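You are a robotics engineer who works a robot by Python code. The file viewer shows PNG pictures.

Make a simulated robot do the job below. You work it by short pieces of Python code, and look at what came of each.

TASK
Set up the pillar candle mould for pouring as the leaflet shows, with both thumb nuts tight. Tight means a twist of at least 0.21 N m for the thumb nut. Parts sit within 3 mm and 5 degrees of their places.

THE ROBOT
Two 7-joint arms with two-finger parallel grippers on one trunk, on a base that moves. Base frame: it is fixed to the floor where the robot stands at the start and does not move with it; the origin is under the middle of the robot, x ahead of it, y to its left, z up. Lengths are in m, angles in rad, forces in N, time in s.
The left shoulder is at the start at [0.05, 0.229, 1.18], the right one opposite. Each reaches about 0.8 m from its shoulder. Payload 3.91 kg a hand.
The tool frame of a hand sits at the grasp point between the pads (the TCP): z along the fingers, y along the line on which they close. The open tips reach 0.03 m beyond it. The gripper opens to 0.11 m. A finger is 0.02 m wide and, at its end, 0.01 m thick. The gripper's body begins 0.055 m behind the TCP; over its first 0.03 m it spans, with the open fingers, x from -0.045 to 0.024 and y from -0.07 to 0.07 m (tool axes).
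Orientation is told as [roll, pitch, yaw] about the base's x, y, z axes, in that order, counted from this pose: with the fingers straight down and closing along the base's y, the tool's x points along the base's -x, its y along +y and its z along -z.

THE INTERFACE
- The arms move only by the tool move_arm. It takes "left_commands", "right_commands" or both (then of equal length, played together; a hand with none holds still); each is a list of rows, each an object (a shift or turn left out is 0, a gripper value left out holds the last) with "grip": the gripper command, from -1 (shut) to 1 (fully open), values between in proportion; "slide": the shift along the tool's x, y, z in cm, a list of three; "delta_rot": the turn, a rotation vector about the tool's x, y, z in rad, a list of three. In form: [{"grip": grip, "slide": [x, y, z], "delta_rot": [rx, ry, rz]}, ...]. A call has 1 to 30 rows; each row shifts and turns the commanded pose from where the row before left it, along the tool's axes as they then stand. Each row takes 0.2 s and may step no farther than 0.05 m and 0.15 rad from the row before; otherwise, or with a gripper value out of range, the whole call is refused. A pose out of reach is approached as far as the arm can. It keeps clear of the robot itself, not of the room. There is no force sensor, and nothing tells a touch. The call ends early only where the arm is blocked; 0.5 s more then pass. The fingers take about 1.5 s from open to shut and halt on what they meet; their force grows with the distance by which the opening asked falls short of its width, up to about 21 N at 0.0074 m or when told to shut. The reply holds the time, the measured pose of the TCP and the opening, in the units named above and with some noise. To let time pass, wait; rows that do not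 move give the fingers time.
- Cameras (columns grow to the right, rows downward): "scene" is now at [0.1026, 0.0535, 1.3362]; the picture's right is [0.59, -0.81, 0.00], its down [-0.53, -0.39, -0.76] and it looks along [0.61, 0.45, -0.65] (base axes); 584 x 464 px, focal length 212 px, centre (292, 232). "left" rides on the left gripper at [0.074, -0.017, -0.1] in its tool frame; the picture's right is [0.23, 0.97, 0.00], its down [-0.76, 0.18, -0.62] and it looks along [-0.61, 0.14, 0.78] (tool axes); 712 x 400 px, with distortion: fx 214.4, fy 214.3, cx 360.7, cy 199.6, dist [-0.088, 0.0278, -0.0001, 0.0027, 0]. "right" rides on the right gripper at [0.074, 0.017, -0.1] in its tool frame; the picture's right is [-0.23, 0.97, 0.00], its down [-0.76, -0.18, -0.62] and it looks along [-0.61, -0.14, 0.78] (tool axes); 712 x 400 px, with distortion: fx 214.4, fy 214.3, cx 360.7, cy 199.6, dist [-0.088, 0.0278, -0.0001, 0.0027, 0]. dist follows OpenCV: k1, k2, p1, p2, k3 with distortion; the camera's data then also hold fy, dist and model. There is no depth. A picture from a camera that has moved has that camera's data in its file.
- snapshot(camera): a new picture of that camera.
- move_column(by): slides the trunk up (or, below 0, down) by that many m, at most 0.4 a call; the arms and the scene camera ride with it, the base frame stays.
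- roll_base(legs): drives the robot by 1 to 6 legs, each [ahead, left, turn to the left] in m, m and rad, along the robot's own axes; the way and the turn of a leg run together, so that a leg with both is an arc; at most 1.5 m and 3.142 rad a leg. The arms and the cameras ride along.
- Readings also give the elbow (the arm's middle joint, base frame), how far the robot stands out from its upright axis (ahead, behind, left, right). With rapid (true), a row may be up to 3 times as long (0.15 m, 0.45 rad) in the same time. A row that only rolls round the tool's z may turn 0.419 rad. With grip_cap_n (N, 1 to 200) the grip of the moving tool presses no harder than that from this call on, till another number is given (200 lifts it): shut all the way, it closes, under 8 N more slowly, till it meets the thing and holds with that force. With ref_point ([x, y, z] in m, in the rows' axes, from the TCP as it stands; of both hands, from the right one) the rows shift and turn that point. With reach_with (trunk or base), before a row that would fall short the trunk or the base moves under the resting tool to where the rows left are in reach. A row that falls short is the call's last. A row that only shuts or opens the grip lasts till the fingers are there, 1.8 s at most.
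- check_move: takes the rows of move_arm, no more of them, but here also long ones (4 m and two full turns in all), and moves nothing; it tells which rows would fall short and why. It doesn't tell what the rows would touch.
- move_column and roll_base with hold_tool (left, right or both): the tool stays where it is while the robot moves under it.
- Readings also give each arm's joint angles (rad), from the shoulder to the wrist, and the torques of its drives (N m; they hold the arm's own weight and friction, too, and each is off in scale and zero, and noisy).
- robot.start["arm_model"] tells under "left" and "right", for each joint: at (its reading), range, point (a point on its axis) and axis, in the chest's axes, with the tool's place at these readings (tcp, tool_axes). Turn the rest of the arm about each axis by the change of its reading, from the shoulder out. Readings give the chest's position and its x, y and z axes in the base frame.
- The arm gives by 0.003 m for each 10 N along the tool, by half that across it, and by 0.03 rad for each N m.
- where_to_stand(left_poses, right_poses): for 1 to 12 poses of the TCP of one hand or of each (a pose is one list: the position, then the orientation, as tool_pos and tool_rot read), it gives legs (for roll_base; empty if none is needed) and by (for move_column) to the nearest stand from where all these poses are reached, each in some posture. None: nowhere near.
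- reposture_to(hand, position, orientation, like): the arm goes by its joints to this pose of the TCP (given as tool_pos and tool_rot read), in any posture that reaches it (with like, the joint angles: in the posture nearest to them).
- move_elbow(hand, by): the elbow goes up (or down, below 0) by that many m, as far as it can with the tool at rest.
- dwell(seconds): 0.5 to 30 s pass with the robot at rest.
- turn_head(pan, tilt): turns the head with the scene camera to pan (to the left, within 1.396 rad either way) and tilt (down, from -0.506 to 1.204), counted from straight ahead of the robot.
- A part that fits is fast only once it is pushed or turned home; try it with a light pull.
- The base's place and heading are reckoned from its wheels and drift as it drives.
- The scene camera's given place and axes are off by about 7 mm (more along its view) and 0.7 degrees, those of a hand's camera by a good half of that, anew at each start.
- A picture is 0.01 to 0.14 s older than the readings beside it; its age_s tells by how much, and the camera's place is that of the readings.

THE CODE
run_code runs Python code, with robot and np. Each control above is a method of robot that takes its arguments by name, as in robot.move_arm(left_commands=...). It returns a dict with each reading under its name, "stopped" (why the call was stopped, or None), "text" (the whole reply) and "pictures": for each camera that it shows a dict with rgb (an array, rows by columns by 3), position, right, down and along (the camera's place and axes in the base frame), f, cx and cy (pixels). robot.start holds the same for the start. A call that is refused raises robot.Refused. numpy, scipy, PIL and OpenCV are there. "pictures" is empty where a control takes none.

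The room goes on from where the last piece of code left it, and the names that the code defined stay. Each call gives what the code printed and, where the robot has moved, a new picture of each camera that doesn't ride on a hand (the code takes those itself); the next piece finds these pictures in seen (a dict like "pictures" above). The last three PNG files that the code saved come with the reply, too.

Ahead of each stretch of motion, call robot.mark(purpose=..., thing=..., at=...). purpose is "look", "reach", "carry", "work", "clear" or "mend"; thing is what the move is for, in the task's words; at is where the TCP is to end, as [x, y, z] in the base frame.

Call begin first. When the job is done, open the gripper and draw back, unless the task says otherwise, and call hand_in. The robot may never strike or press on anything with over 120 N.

Request:
begin()

```text
The code runs in /workdir/runs/start0.
t: 0.0
left_tool_pos: [0.371, 0.3932, 1.1386]
left_tool_rot: [0.0, 0.002, 0.001]
left_finger_gap: 0.1101
left_joint angles: [-0.161, 2.023, 0.353, 1.885, 2.047, -1.587, 0.435]
left_joint torques: [6.51, 8.9, 4.79, -1.63, 0.19, -0.05, -0.08]
left_elbow: [0.0908, 0.5052, 1.3183]
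right_tool_pos: [0.35, 0.038, 1.159]
right_tool_rot: [0.001, 0.001, 0.0]
right_finger_gap: 0.11
right_joint angles: [1.806, 0.124, -1.278, 1.686, -1.29, 1.855, -1.504]
right_joint torques: [10.3, 0.24, 7.0, 0.24, -0.01, -0.05, 0.02]
right_elbow: [0.3487, -0.2475, 1.2584]
trunk travel left (down, up): [-0.4, 0.103]
robot x, y, heading: [0.0007, 0.002, -0.004]
stands out: [0.416, 0.295, 0.576, 0.303]
chest position: [0.0006, 0.0003, 1.1797]
chest axes: [[1.0, 0.0, 0.0], [0.0, 1.0, 0.0], [0.0, 0.0, 1.0]]
head pan, tilt: [0.632, 0.712]
at 0 s; pictures: scene
```

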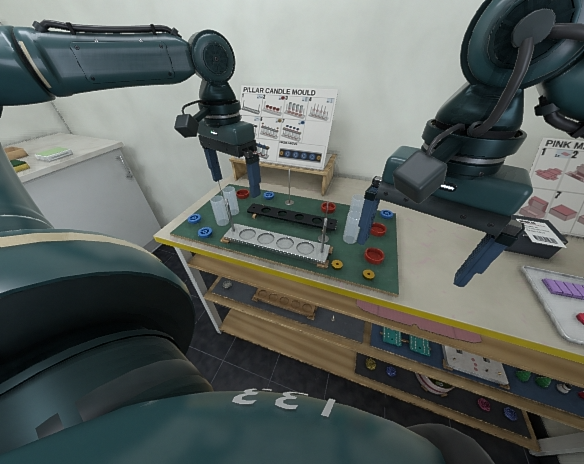

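```python
import numpy as np, cv2, os
from PIL import Image
print(robot.start.keys())
print(robot.start['arm_model'])
P={}
for c in ['scene','left','right']:
    r=robot.snapshot(camera=c)
    p=r['pictures'][c]; P[c]=p
    print(c,{k:v for k,v in p.items() if k!='rgb'})
    
def save(name,rgb,scale=1,box=None):
    im=Image.fromarray(rgb)
    if box: im=im.crop(box)
    im=im.resize((int(im.width*scale),int(im.height*scale)),Image.LANCZOS)
    im.save(name)
save('s.png',P['scene']['rgb'],4,(150,70,420,310))
save('l.png',P['left']['rgb'],2)
save('r.png',P['right']['rgb'],2)
```

```text
dict_keys(['stopped', 'text', 't', 'left_tool_pos', 'left_tool_rot', 'left_finger_gap', 'left_joint angles', 'left_joint torques', 'left_elbow', 'right_tool_pos', 'right_tool_rot', 'right_finger_gap', 'right_joint angles', 'right_joint torques', 'right_elbow', 'trunk travel left (down, up)', 'robot x, y, heading', 'stands out', 'chest position', 'chest axes', 'head pan, tilt', 'pictures', 'arm_model'])
{'left': {'at': [-0.16005, 2.02284, 0.35221, 1.88496, 2.04675, -1.58633, 0.43494], 'range': [[-1.15192, 2.96706], [-0.40143, 2.56563], [-2.56563, 2.56563], [0.03491, 2.51327], [-2.86234, 2.86234], [-2.00713, 2.00713], [-3.00197, 3.00197]], 'point': [[0.05, 0.1646, 0.0], [0.05, 0.229, 0.0], [0.0565, 0.3127, 0.0401], [0.0911, 0.5049, 0.1368], [0.1855, 0.4806, 0.1475], [0.3705, 0.3947, 0.1507], [0.3705, 0.3947, 0.0957]], 'axis': [[0.0, -1.0, 0.0], [0.9872, 0.0, -0.1593], [-0.0696, -0.8996, -0.4312], [0.206, 0.41, -0.8885], [-0.9068, 0.4212, -0.0159], [-0.4212, -0.9069, -0.0004], [-0.0005, -0.0003, 1.0]], 'slides': [False, False, False, False, False, False, False], 'tcp': [0.3706, 0.3947, -0.0393], 'tool_axes': [[-1.0, -0.0002, -0.0005], [-0.0002, 1.0, 0.0003], [0.0005, 0.0003, -1.0]]}, 'right':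 {'at': [1.80711, 0.12427, -1.27688, 1.68564, -1.2898, 1.85528, -1.50482], 'range': [[-1.15192, 2.96706], [-0.40143, 2.56563], [-2.56563, 2.56563], [0.03491, 2.51327], [-2.86234, 2.86234], [-2.00713, 2.00713], [-3.00197, 3.00197]], 'point': [[0.05, -0.1646, 0.0], [0.05, -0.229, 0.0], [0.1397, -0.2405, 0.0216], [0.35, -0.2484, 0.0782], [0.3632, -0.1568, 0.1105], [0.3503, 0.0386, 0.1677], [0.3503, 0.0386, 0.1127]], 'axis': [[0.0, -1.0, 0.0], [0.2341, 0.0, -0.9722], [0.9647, -0.124, 0.2323], [-0.259, -0.2874, 0.9221], [-0.0632, 0.9577, 0.2807], [-0.9978, -0.0659, 0.0], [0.0, 0.0, -1.0]], 'slides': [False, False, False, False, False, False, False], 'tcp': [0.3503, 0.0386, -0.0223], 'tool_axes': [[-1.0, 0.0001, 0.0], [0.0001, 1.0, 0.0], [0.0, 0.0, -1.0]]}}
scene {'position': array([0.1026, 0.0535, 1.3362]), 'right': array([ 0.5899, -0.8075,  0.    ]), 'down': array([-0.5274, -0.3853, -0.7573]), 'along': array([ 0.6114,  0.4467, -0.6531]), 'f': 212.5, 'cx': 292.0, 'cy': 232.0, 'age_s': 0.042}
left {'position': array([0.2975, 0.3781, 1.2404]), 'right': array([-2.268e-01,  9.739e-01,  1.000e-04]), 'down': array([0.7619, 0.1773, 0.623 ]), 'along': array([ 0.6068,  0.1414, -0.7822]), 'f': 214.4, 'cx': 360.7, 'cy': 199.6, 'fy': 214.3, 'dist': array([-0.088 ,  0.0278, -0.0001,  0.0027,  0.    ]), 'model': 'radial', 'age_s': 0.039}
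right {'position': array([0.2772, 0.054 , 1.2577]), 'right': array([ 2.273e-01,  9.738e-01, -5.000e-04]), 'down': array([ 0.7616, -0.1774,  0.6233]), 'along': array([ 0.6069, -0.1421, -0.7819]), 'f': 214.4, 'cx': 360.7, 'cy': 199.6, 'fy': 214.3, 'dist': array([-0.088 ,  0.0278, -0.0001,  0.0027,  0.    ]), 'model': 'radial', 'age_s': 0.032}
at 0 s; pictures: s.png, l.png, r.png
```

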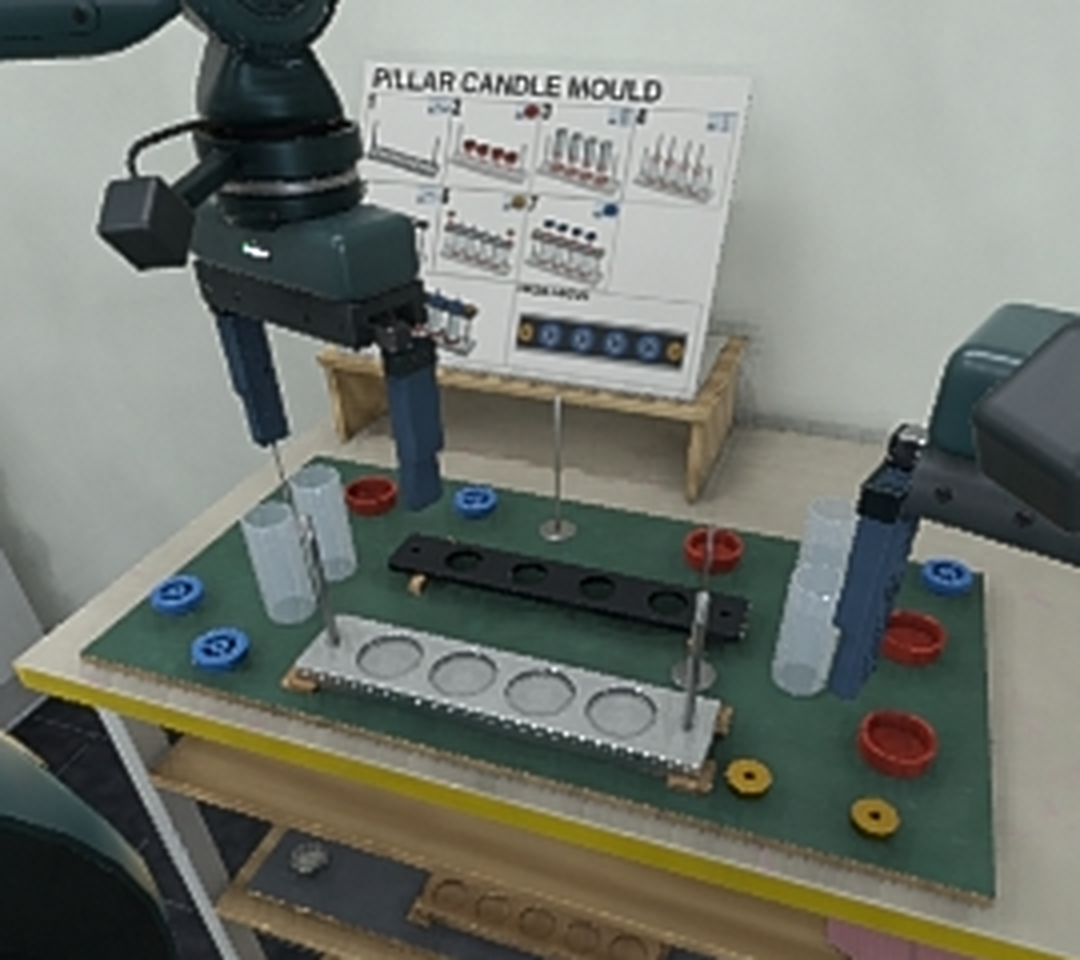

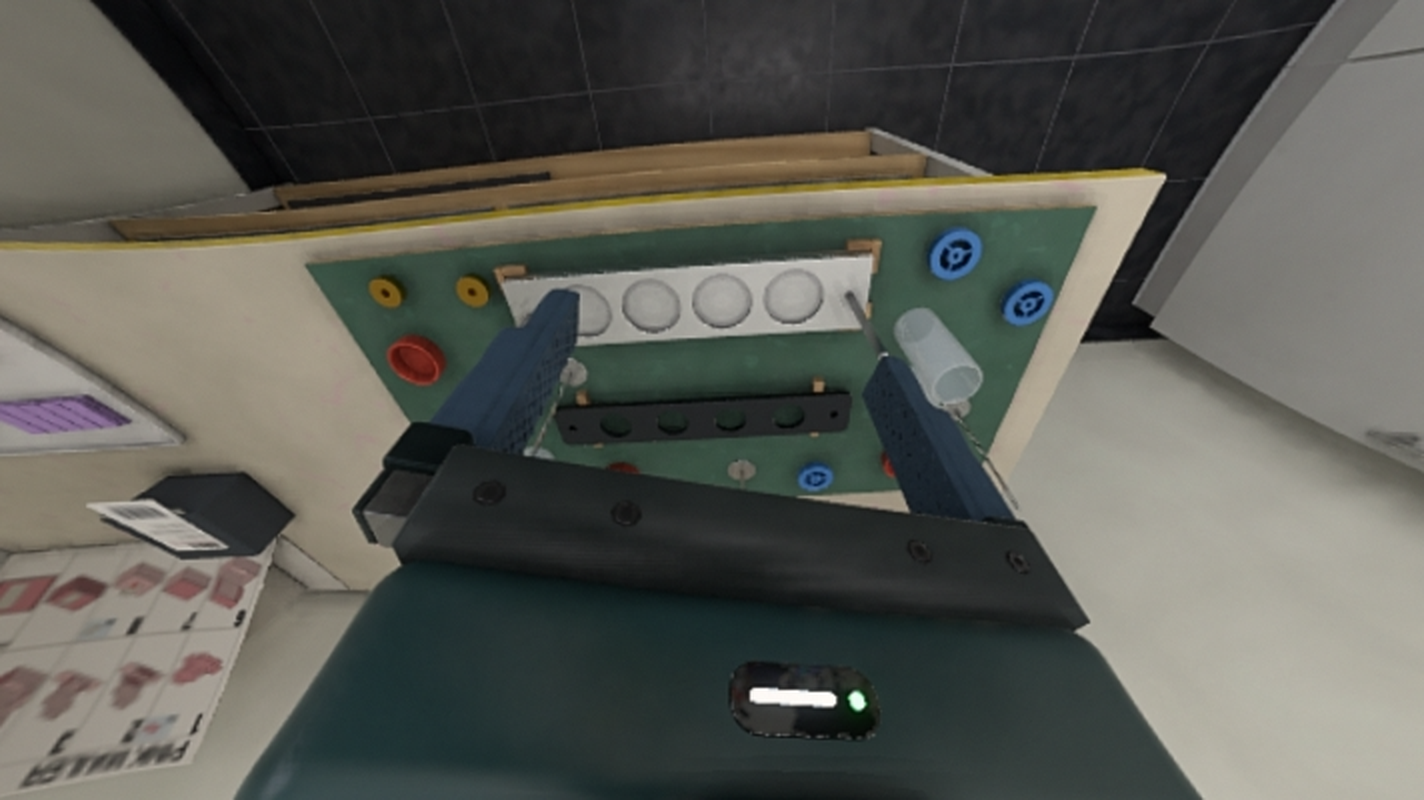

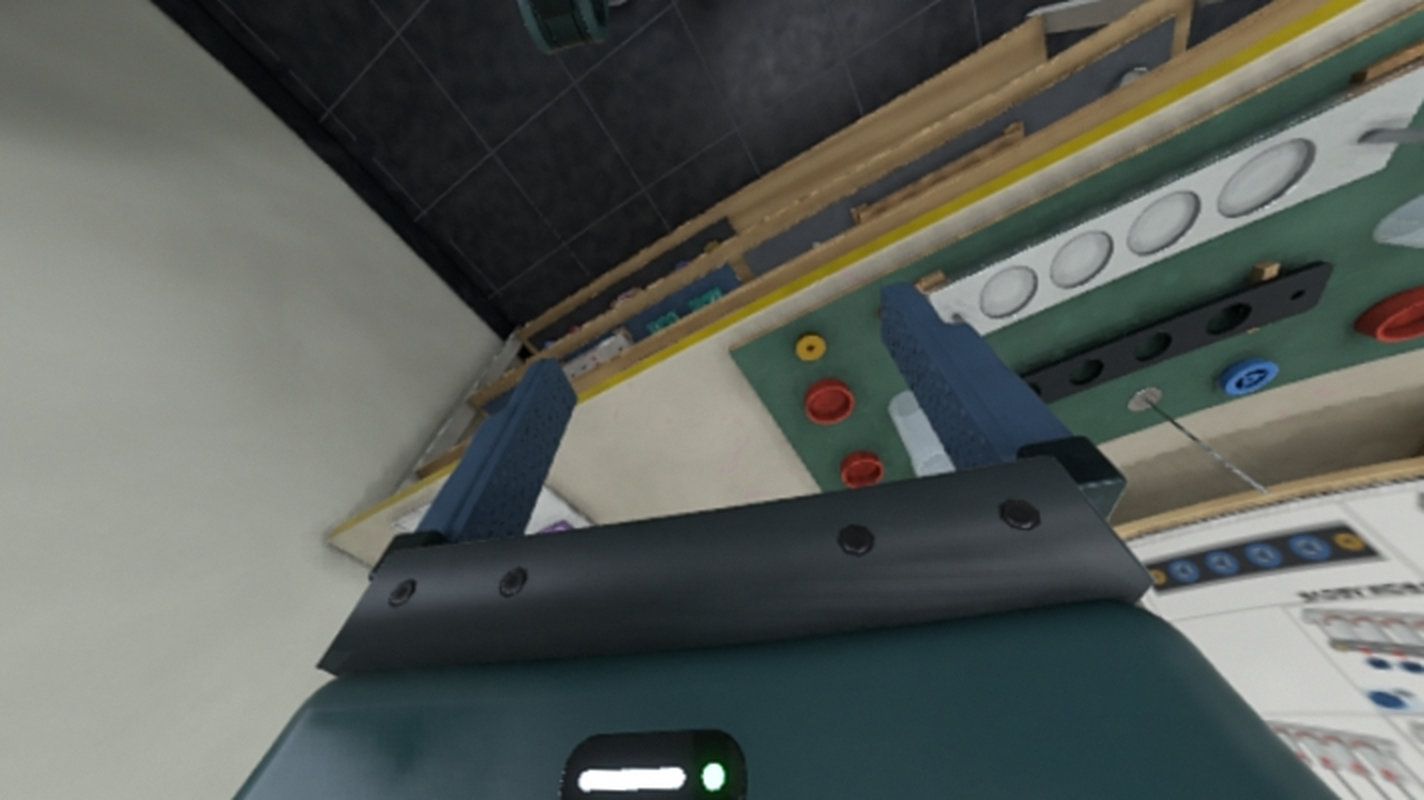

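```python
def avg(c,n=6):
    ims=[];p=None
    for i in range(n):
        p=robot.snapshot(camera=c)['pictures'][c]; ims.append(p['rgb'].astype(float))
    p=dict(p); p['rgb']=np.clip(np.mean(ims,0)+.5,0,255).astype(np.uint8)
    return p
S0=avg('scene'); L0=avg('left'); R0=avg('right')
save('s.png',S0['rgb'],11,(232,80,344,175))
save('s2.png',S0['rgb'],6,(160,175,410,305))
save('l.png',L0['rgb'],3.5,(140,80,570,280))
```

```text
at 0 s; pictures: s.png, s2.png, l.png
```

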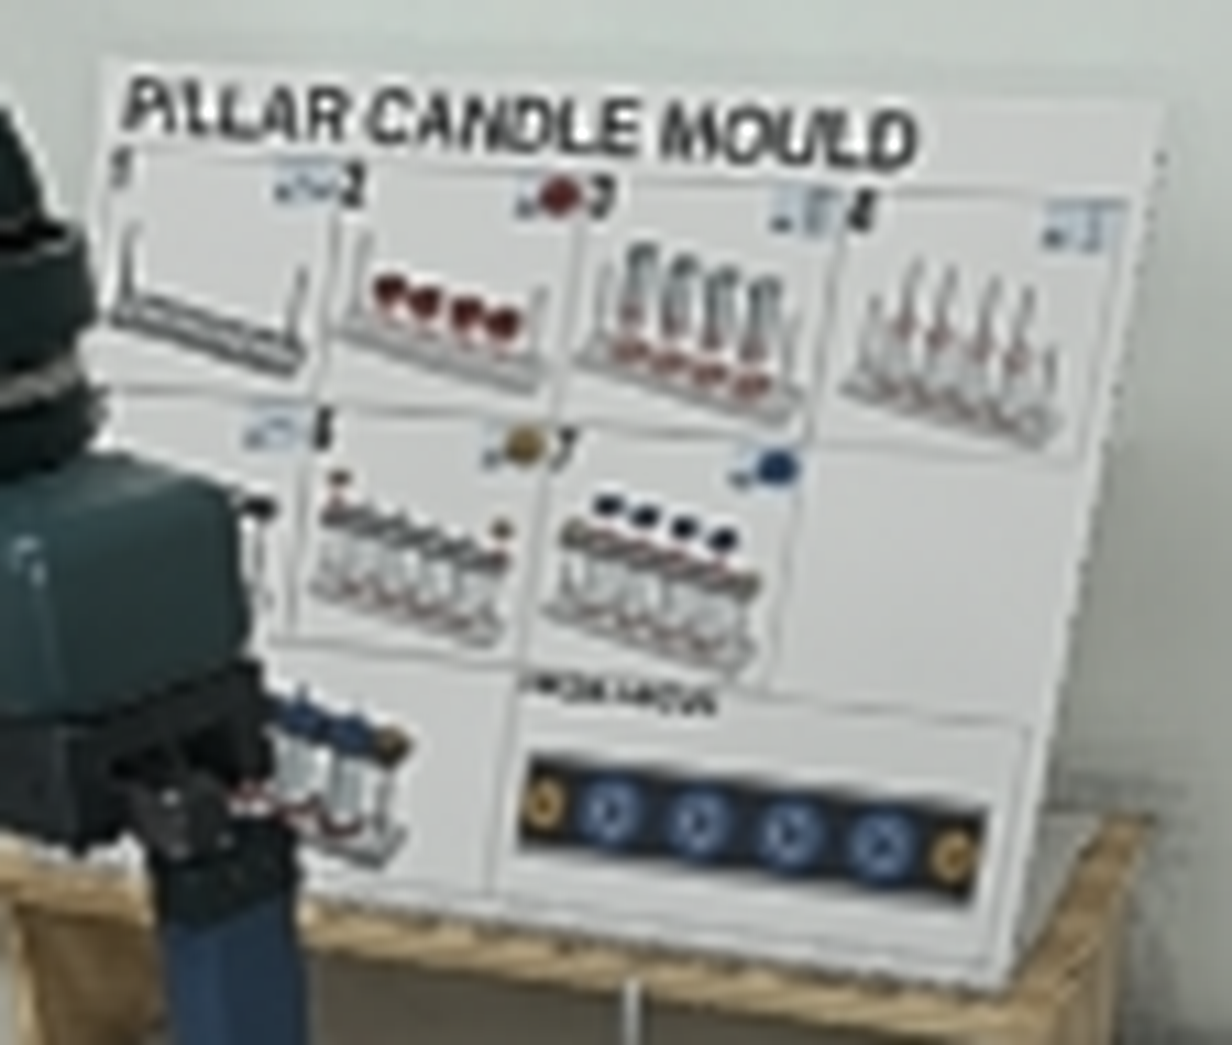

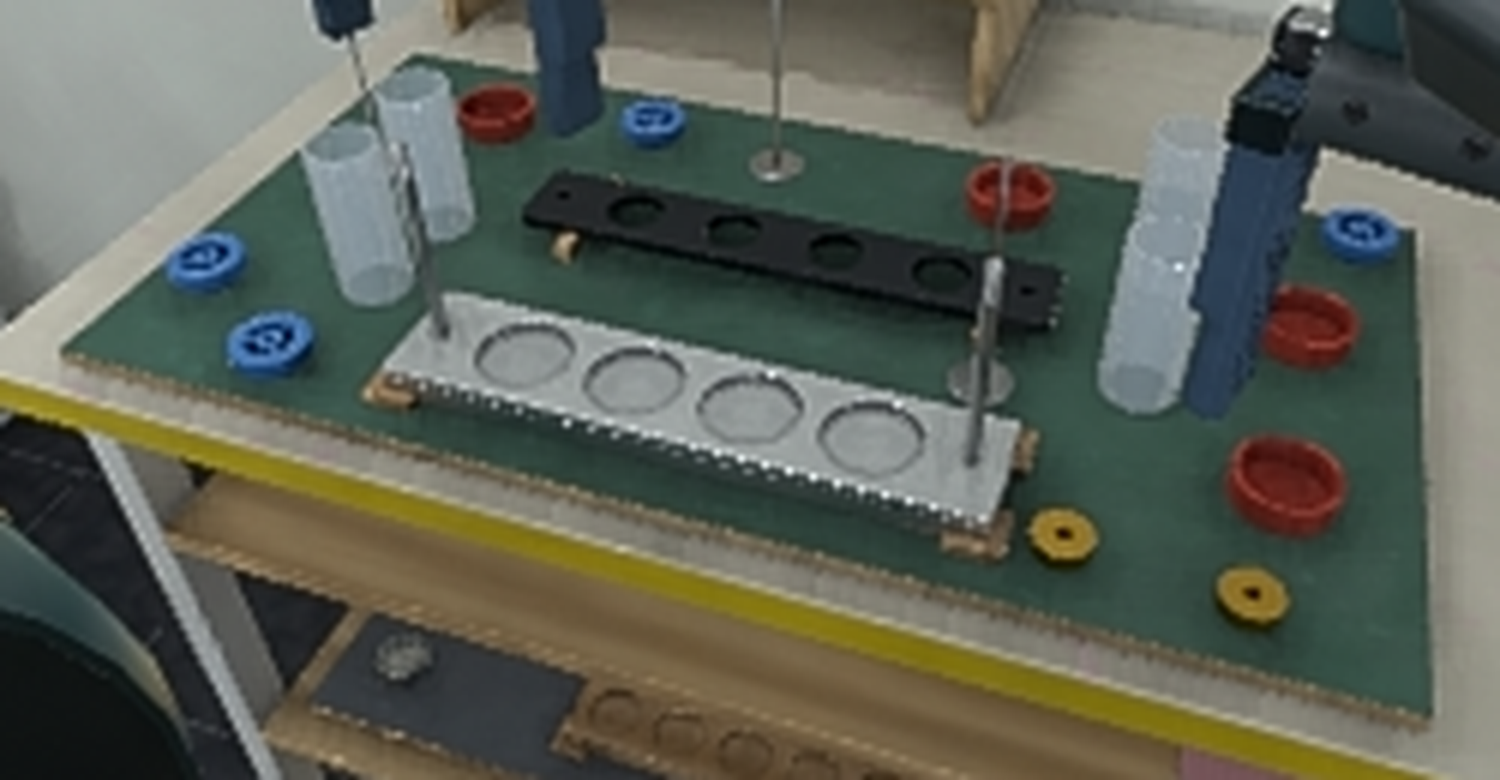

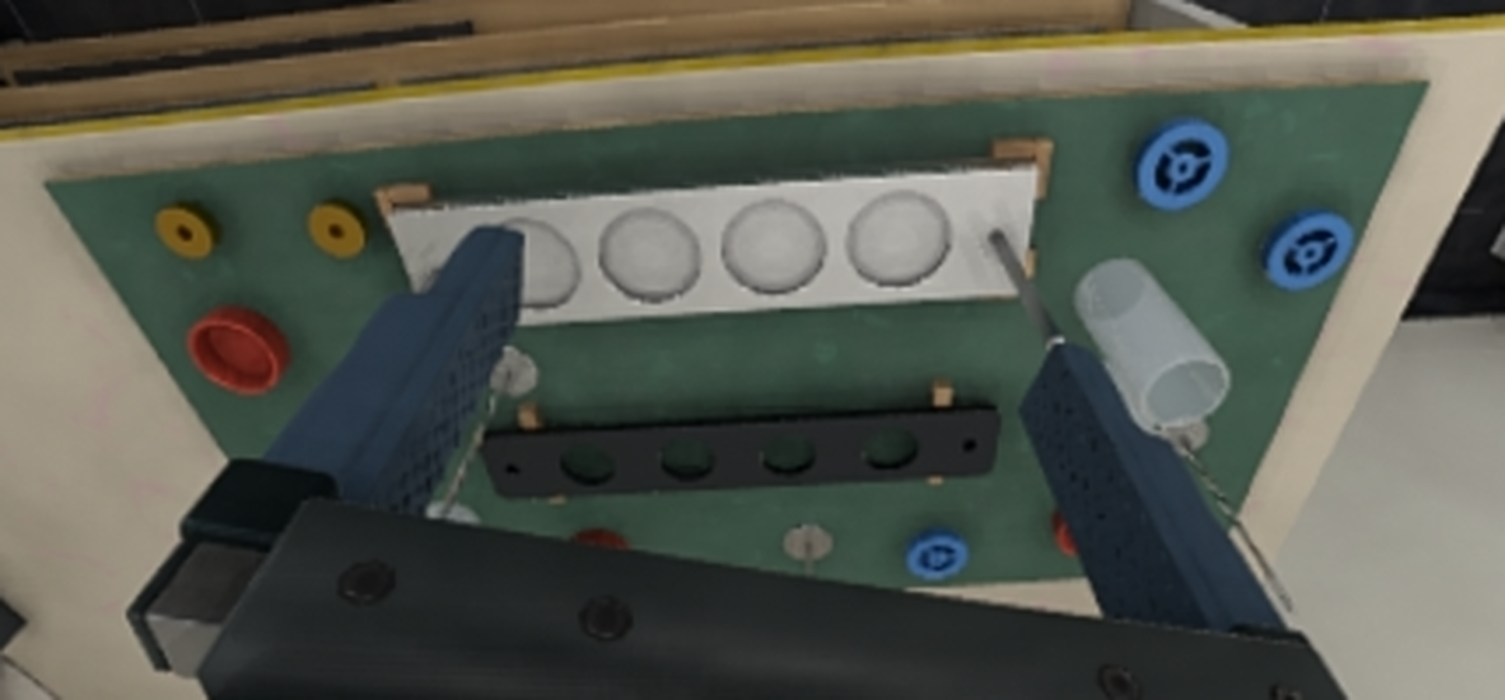

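```python
from scipy.spatial.transform import Rotation as Rot
from scipy.optimize import least_squares
def camR(p):
    R=np.array([p['right'],p['down'],p['along']],float).T
    u,s,vt=np.linalg.svd(R); return u@vt
def Kd(p):
    K=np.array([[p['f'],0,p['cx']],[0,p.get('fy',p['f']),p['cy']],[0,0,1.]])
    return K,np.array(p.get('dist',np.zeros(5)),float)
def ray(p,uv):
    K,d=Kd(p)
    x=cv2.undistortPointsIter(np.array(uv,float).reshape(-1,1,2),K,d,None,None,(3,50,1e-9)).reshape(-1,2)
    v=np.c_[x,np.ones(len(x))]@camR(p).T
    v/=np.linalg.norm(v,axis=1)[:,None]
    return v[0] if np.ndim(uv)==1 else v
def proj(p,X):
    K,d=Kd(p); X2=np.array(X,float).reshape(-1,3)
    c=(X2-p['position'])@camR(p)
    x=c[:,0]/c[:,2]; y=c[:,1]/c[:,2]; r2=x*x+y*y
    k=1+d[0]*r2+d[1]*r2*r2+d[4]*r2**3
    xd=x*k+2*d[2]*x*y+d[3]*(r2+2*x*x); yd=y*k+d[2]*(r2+2*y*y)+2*d[3]*x*y
    o=np.c_[K[0,0]*xd+K[0,2],K[1,1]*yd+K[1,2]]
    return o[0] if np.ndim(X)==1 else o
def onz(p,uv,z):
    v=ray(p,uv); o=np.array(p['position'])
    return o+v*((z-o[2])/v[...,2])[...,None]
def tri(obs):
    A=np.zeros((3,3));b=np.zeros(3)
    for p,uv in obs:
        v=ray(p,uv);M=np.eye(3)-np.outer(v,v);A+=M;b+=M@p['position']
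    X=np.linalg.solve(A,b)
    return X,[np.round(proj(p,X)-uv,1) for p,uv in obs]
np.set_printoptions(precision=4,suppress=True,linewidth=160)
s=lambda x,y:np.array([160+x/6-.5,175+y/6-.5]); l=lambda x,y:np.array([140+x/3.5-.5,80+y/3.5-.5]); rr=lambda x,y:np.array([x/2-.5,y/2-.5])
pts={'nutA':[(S0,s(1063,533)),(L0,l(336,231))],
'nutB':[(S0,s(1252,593)),(L0,l(185,233)),(R0,rr(811,347))],
'blue1':[(S0,s(270,338)),(L0,l(1182,167))],
'blue2':[(S0,s(206,257)),(L0,l(1309,253))],
'blue3':[(S0,s(653,118)),(L0,l(937,556)),(R0,rr(1250,379))],
'p1':[(S0,s(524,353)),(L0,l(898,239)),(R0,rr(1267,178))],
'p2':[(S0,s(634,380)),(L0,l(774,246)),(R0,rr(1164,224))],
'p3':[(S0,s(750,407)),(L0,l(649,255)),(R0,rr(1081,259))],
'p4':[(S0,s(871,436)),(R0,rr(1008,292))],
'matFL':[(S0,s(62,352)),(L0,l(1429,81))],
'matFR':[(S0,s(1433,716)),(L0,l(46,183)),(R0,rr(730,350))],
'barL':[(S0,s(563,195)),(L0,l(969,445)),(R0,rr(1297,295))],
'barR':[(S0,s(1027,290)),(L0,l(513,469))],
'wickB':[(S0,s(776,163)),(L0,l(808,543)),(R0,rr(1145,400))],
'red1':[(S0,s(1286,474)),(L0,l(238,352)),(R0,rr(829,402))],
'studLbase':[(S0,s(443,336)),(L0,l(996,235)),(R0,rr(1365,135))],
'studLtop':[(S0,s(398,148)),(L0,l(1056,345))],
}
for k,v in pts.items(): print(k,*tri(v))
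save('r.png',R0['rgb'][::-1,::-1],6,(0,0,180,160))
save('r2.png',R0['rgb'],4,(350,20,712,260))
```

```text
nutA [0.5059 0.1867 0.8722] [array([ 0.8, -0.9]), array([ 0.8, -1.6])]
nutB [0.5303 0.0963 0.8658] [array([ 2.6, -0.1]), array([ 0.7, -0.9]), array([ 2.2, -1.1])]
blue1 [0.3736 0.613  0.8688] [array([ 1.5, -0.2]), array([ 2.5, -1.6])]
blue2 [0.4007 0.715  0.8638] [array([ 1.3, -0. ]), array([ 2.5, -1.1])]
blue3 [0.6807 0.5928 0.8721] [array([ 1.3, -0.3]), array([0.8, 0.1]), array([ 1.2, -1.7])]
p1 [0.4436 0.481  0.8771] [array([ 1.4, -0.4]), array([ 1.5, -1.4]), array([ 1.1, -0.6])]
p2 [0.4647 0.4192 0.8744] [array([ 1.5, -0.3]), array([ 1.2, -0.8]), array([ 1.4, -1.3])]
p3 [0.4845 0.3552 0.8739] [array([ 1.7, -0.1]), array([ 1.1, -0.9]), array([ 1.9, -0.9])]
p4 [0.528  0.3112 0.8399] [array([0.4, 0.7]), array([1.2, 0.4])]
matFL [0.307  0.7333 0.8418] [array([1. , 0.2]), array([ 2.3, -0.8])]
matFR [0.5257 0.0094 0.8491] [array([2.5, 0.2]), array([ 0.3, -0.8]), array([ 2.2, -0.7])]
barL [0.5696 0.5721 0.876 ] [array([ 1.4, -0.3]), array([ 1.2, -0.5]), array([ 1.6, -1.4])]
barR [0.6516 0.2865 0.8804] [array([ 0.4, -0.7]), array([ 0.4, -1.1])]
wickB [0.7022 0.5003 0.8586] [array([ 1.5, -0.3]), array([0.7, 0. ]), array([ 1.3, -1.6])]
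red1 [0.6096 0.1098 0.867 ] [array([2.2, 0.4]), array([ 0.2, -0. ]), array([ 2.4, -1. ])]
studLbase [0.431  0.5327 0.8719] [array([ 1.5, -0.3]), array([ 1.8, -1.5]), array([ 1.4, -0.8])]
studLtop [0.415  0.513  1.0107] [array([ 1. , -0.4]), array([ 1.7, -1.8])]
at 0 s; pictures: r.png, r2.png
```

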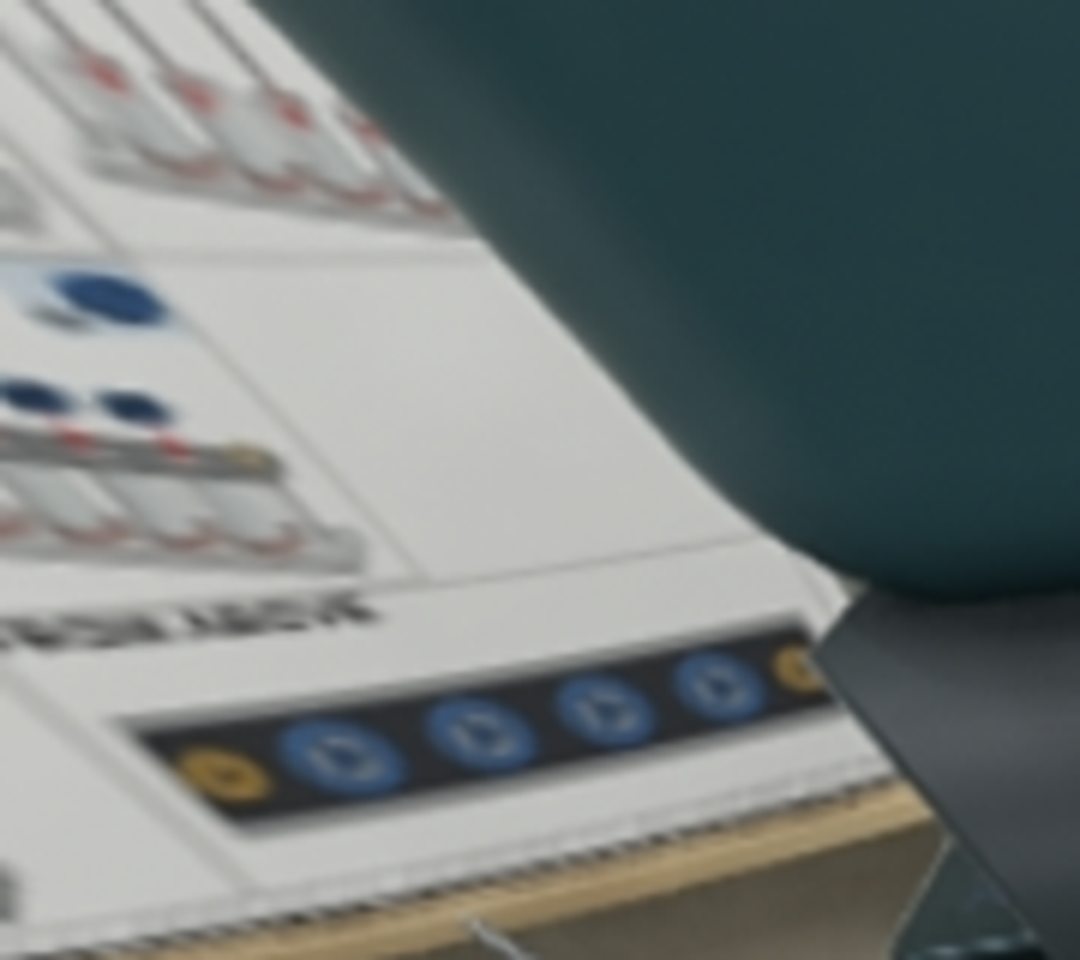

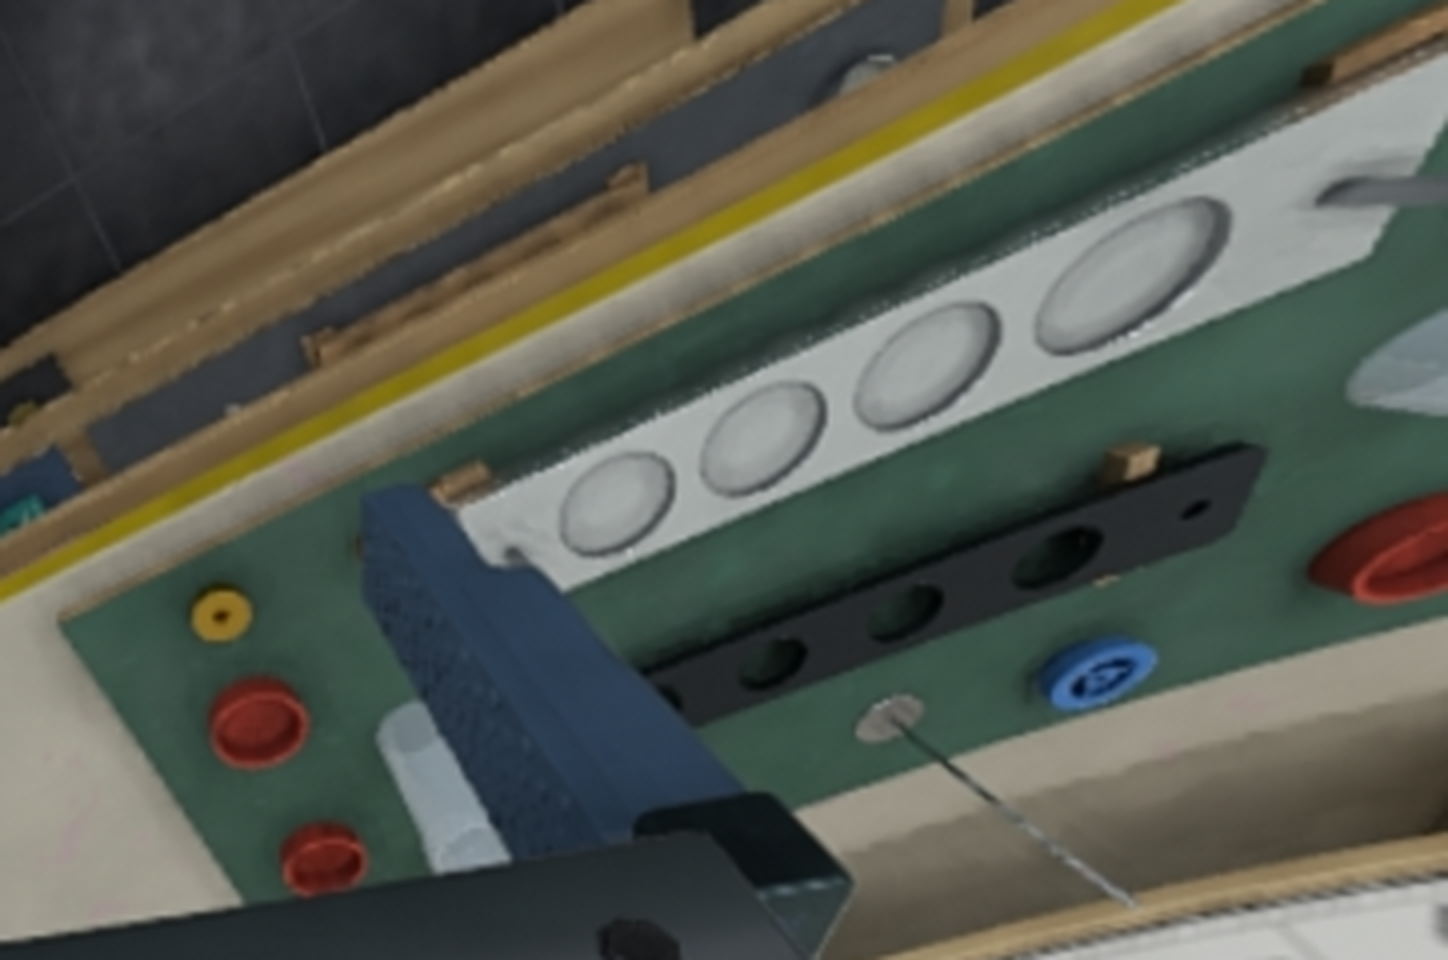

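```python
for i in range(4):
    r=robot.snapshot(camera='left')
    p=r['pictures']['left']
    print({k:v for k,v in r.items() if k not in('pictures','text')}, p['position'],p['along'],p['right'])
print(r['text'])
z=0.865
parts={'blue1':s(270,338),'blue2':s(206,257),'blue3':s(653,118),'blue4':s(1362,232),'redA':s(497,108),'redB':s(1012,188),'redC':s(1310,318),'redD':s(1286,474),'wickB':s(776,163),'wickR':s(980,380),'tubeL1':s(377,285),'tubeL2':s(445,222),'tubeR1':s(1142,388),'nutA':s(1063,533),'nutB':s(1252,593),'p1':s(524,353),'p4':s(871,436),'matBL':s(418,53),'matBR':s(1415,230),'matFR':s(1433,716),'matFL':s(62,352)}
th=0.293; n=np.array([np.cos(th),np.sin(th)]); t=np.array([-np.sin(th),np.cos(th)])
for k,uv in parts.items():
    X=onz(S0,uv,0.85 if k[:3] in('mat','wic','tub') else z); print(k,X,round(X[:2]@n,3),round(X[:2]@t,3))
for uv in [(156,237),(400,307),(580,358)]:
    X=onz(S0,np.array(uv),0.845);print('edge',X,X[:2]@n,X[:2]@t)
```

```text
{'stopped': None, 'taken': ''} [0.2975 0.3781 1.2404] [ 0.6068  0.1414 -0.7822] [-0.2268  0.9739  0.0001]
{'stopped': None, 'taken': ''} [0.2975 0.3781 1.2404] [ 0.6068  0.1414 -0.7822] [-0.2268  0.9739  0.0001]
{'stopped': None, 'taken': ''} [0.2975 0.3781 1.2404] [ 0.6068  0.1414 -0.7822] [-0.2268  0.9739  0.0001]
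{'stopped': None, 'taken': ''} [0.2975 0.3781 1.2404] [ 0.6068  0.1414 -0.7822] [-0.2268  0.9739  0.0001]
taken
blue1 [0.3723 0.6208 0.865 ] 0.536 0.487
blue2 [0.3969 0.7172 0.865 ] 0.587 0.572
blue3 [0.6841 0.6037 0.865 ] 0.829 0.38
blue4 [0.8428 0.1514 0.865 ] 0.851 -0.098
redA [0.6283 0.7037 0.865 ] 0.805 0.492
redB [0.7564 0.3537 0.865 ] 0.826 0.12
redC [0.7393 0.1487 0.865 ] 0.751 -0.071
redD [0.6097 0.116  0.865 ] 0.617 -0.065
wickB [0.7074 0.5118 0.85  ] 0.825 0.286
wickR [0.595  0.2836 0.85  ] 0.652 0.1
tubeL1 [0.4513 0.6279 0.85  ] 0.613 0.471
tubeL2 [0.522  0.6449 0.85  ] 0.686 0.467
tubeR1 [0.6429 0.2068 0.85  ] 0.675 0.012
nutA [0.5078 0.1892 0.865 ] 0.541 0.034
nutB [0.5266 0.102  0.865 ] 0.534 -0.054
p1 [0.4484 0.4947 0.865 ] 0.572 0.344
p4 [0.5084 0.3008 0.865 ] 0.574 0.141
matBL [0.668  0.8377 0.85  ] 0.881 0.609
matBR [0.889  0.1273 0.85  ] 0.888 -0.135
matFR [0.5218 0.0148 0.85  ] 0.504 -0.137
matFL [0.3019 0.7258 0.85  ] 0.499 0.608
edge [0.2648 0.7522 0.845 ] 0.4707495106541119 0.6437150540289425
edge [0.4896 0.0003 0.845 ] 0.46881610512198507 -0.14110380526921035
edge [ 0.5921 -0.337   0.845 ] 0.4695082180665445 -0.4935992792393536
at 0 s; pictures: none, as the robot has not moved
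```

```python
save('r.png',np.clip((R0['rgb']/255.)**0.5*255,0,255).astype(np.uint8),5,(200,0,460,120))
for zz in (0.0,0.1,0.2,0.3,0.9,1.0):
    print(zz,onz(R0,np.array([[275,26.],[303,20],[262,3]]),zz).round(3).tolist())
def W(nn,tt,z): return [*(nn*n+tt*t),z]
Lp=[W(.805,.492,.89),W(.829,.38,.89),W(.825,.286,.97),W(.572,.344,1.15),W(.536,.487,.89),W(.572,.28,.9)]
Rp=[W(.851,-.098,.89),W(.826,.12,.89),W(.534,-.054,.89),W(.574,.141,1.15),W(.574,.2,.9)]
print(robot.where_to_stand(left_poses=[p+[0,0,th] for p in Lp],right_poses=[p+[0,0,th] for p in Rp]))
print(robot.where_to_stand(left_poses=[p+[0,-0.4,th] for p in Lp],right_poses=[p+[0,-.4,th] for p in Rp]))
```

```text
0.0 [[0.138, -0.333, 0.0], [0.15, -0.195, 0.0], [0.046, -0.353, 0.0]]
0.1 [[0.149, -0.302, 0.1], [0.16, -0.175, 0.1], [0.065, -0.321, 0.1]]
0.2 [[0.16, -0.272, 0.2], [0.17, -0.156, 0.2], [0.083, -0.289, 0.2]]
0.3 [[0.171, -0.241, 0.3], [0.18, -0.136, 0.3], [0.101, -0.256, 0.3]]
0.9 [[0.237, -0.056, 0.9], [0.241, -0.017, 0.9], [0.212, -0.062, 0.9]]
1.0 [[0.249, -0.025, 1.0], [0.251, 0.003, 1.0], [0.23, -0.029, 1.0]]
{'stopped': None, 'text': 'legs: None\nby: None', 'legs': None, 'by': None, 'pictures': {}}
{'stopped': None, 'text': 'legs: [[0.15, 0.225, 0.0], [0.0, 0.0, 0.262]]\nby: 0.0', 'legs': [[0.15, 0.225, 0.0], [0.0, 0.0, 0.262]], 'by': 0.0, 'pictures': {}}
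at 0 s; pictures: scene, r.png
```

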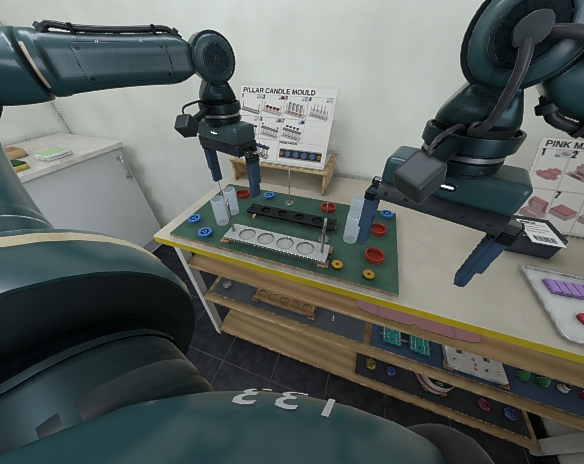

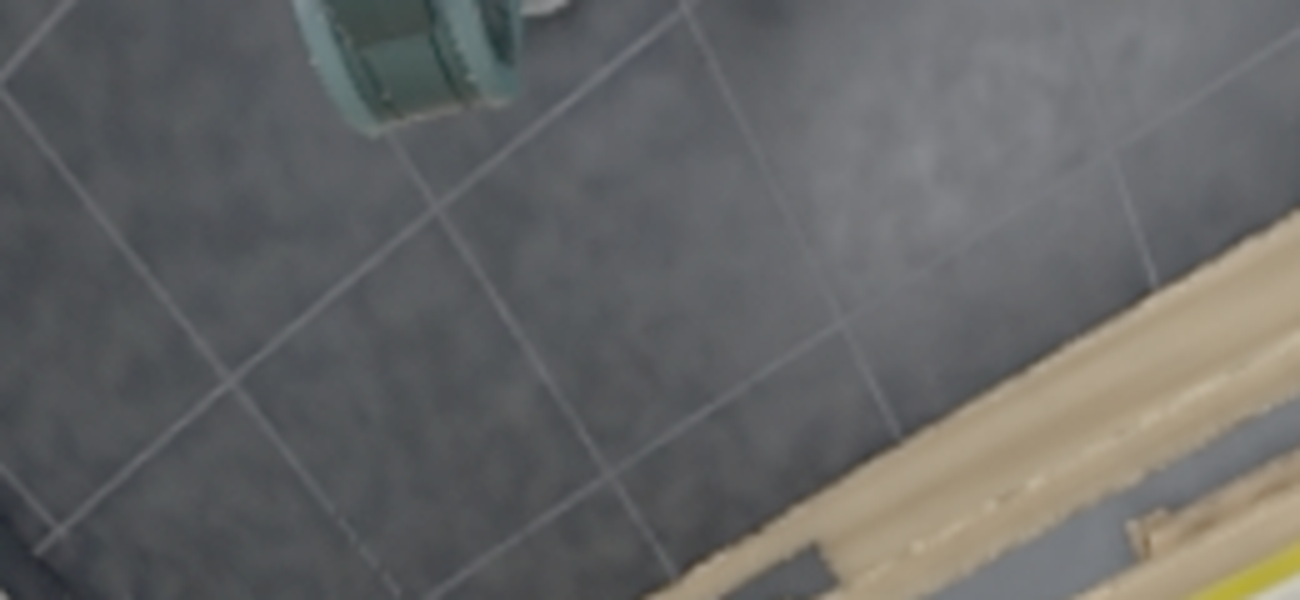

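```python
th=0.295; n=np.array([np.cos(th),np.sin(th)]); t=np.array([-np.sin(th),np.cos(th)])
tg=0.222*n+0.236*t
M=np.array([[np.sin(th),-(1-np.cos(th))],[1-np.cos(th),np.sin(th)]])/th
ab=np.linalg.solve(M,tg); print(tg,ab)
robot.mark(purpose='reach',thing='pillar candle mould',at=[float(tg[0]+0.35*n[0]),float(tg[1]+0.35*n[1]),1.159])
r=robot.roll_base(legs=[[float(ab[0]),float(ab[1]),th]])
print(r['text'])
r=robot.turn_head(pan=0.0,tilt=0.85)
print(r['text']); last=r
S1=avg('scene'); L1=avg('left'); R1=avg('right')
save('s.png',S1['rgb'],2.5)
save('l.png',L1['rgb'][::-1,::-1],2)
save('r.png',R1['rgb'][::-1,::-1],2)
```

```text
[0.1438 0.2903] [0.1856 0.267 ]
t: 3.1
left_tool_pos: [0.3824, 0.7705, 1.1416]
left_tool_rot: [0.0, 0.001, 0.289]
left_finger_gap: 0.1101
left_joint angles: [-0.161, 2.023, 0.353, 1.885, 2.047, -1.587, 0.435]
left_joint torques: [6.37, 9.16, 4.83, -1.67, 0.13, -0.06, -0.02]
left_elbow: [0.083, 0.7971, 1.3162]
right_tool_pos: [0.4636, 0.4227, 1.1581]
right_tool_rot: [-0.001, 0.001, 0.288]
right_finger_gap: 0.11
right_joint angles: [1.806, 0.124, -1.278, 1.686, -1.29, 1.855, -1.504]
right_joint torques: [10.12, 0.52, 7.11, 0.37, -0.05, -0.14, 0.03]
right_elbow: [0.5434, 0.1472, 1.2571]
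trunk travel left (down, up): [-0.4, 0.103]
robot x, y, heading: [0.1397, 0.2899, 0.288]
stands out: [0.415, 0.295, 0.575, 0.304]
chest position: [0.1382, 0.2865, 1.1785]
chest axes: [[0.9589, 0.2836, 0.0003], [-0.2836, 0.9589, 0.0007], [-0.0001, -0.0008, 1.0]]
head pan, tilt: [0.63, 0.712]
t: 4.5
left_tool_pos: [0.3831, 0.7719, 1.1394]
left_tool_rot: [0.0, 0.001, 0.289]
left_finger_gap: 0.1101
left_joint angles: [-0.161, 2.023, 0.353, 1.885, 2.047, -1.587, 0.435]
left_joint torques: [6.21, 8.82, 4.58, -1.94, 0.19, -0.09, -0.08]
left_elbow: [0.0835, 0.7998, 1.3176]
right_tool_pos: [0.4647, 0.4249, 1.158]
right_tool_rot: [-0.001, 0.001, 0.288]
right_finger_gap: 0.11
right_joint angles: [1.806, 0.124, -1.278, 1.686, -1.29, 1.855, -1.504]
right_joint torques: [10.35, 0.09, 7.01, 0.13, -0.01, -0.06, 0.01]
right_elbow: [0.543, 0.1499, 1.2578]
trunk travel left (down, up): [-0.4, 0.103]
robot x, y, heading: [0.1398, 0.2903, 0.288]
stands out: [0.416, 0.295, 0.576, 0.303]
chest position: [0.139, 0.2879, 1.1794]
chest axes: [[0.9589, 0.2838, 0.0], [-0.2838, 0.9589, 0.0], [0.0, 0.0, 1.0]]
head pan, tilt: [0.002, 0.848]
at 4 s; pictures: scene, s.png, l.png, r.png
```

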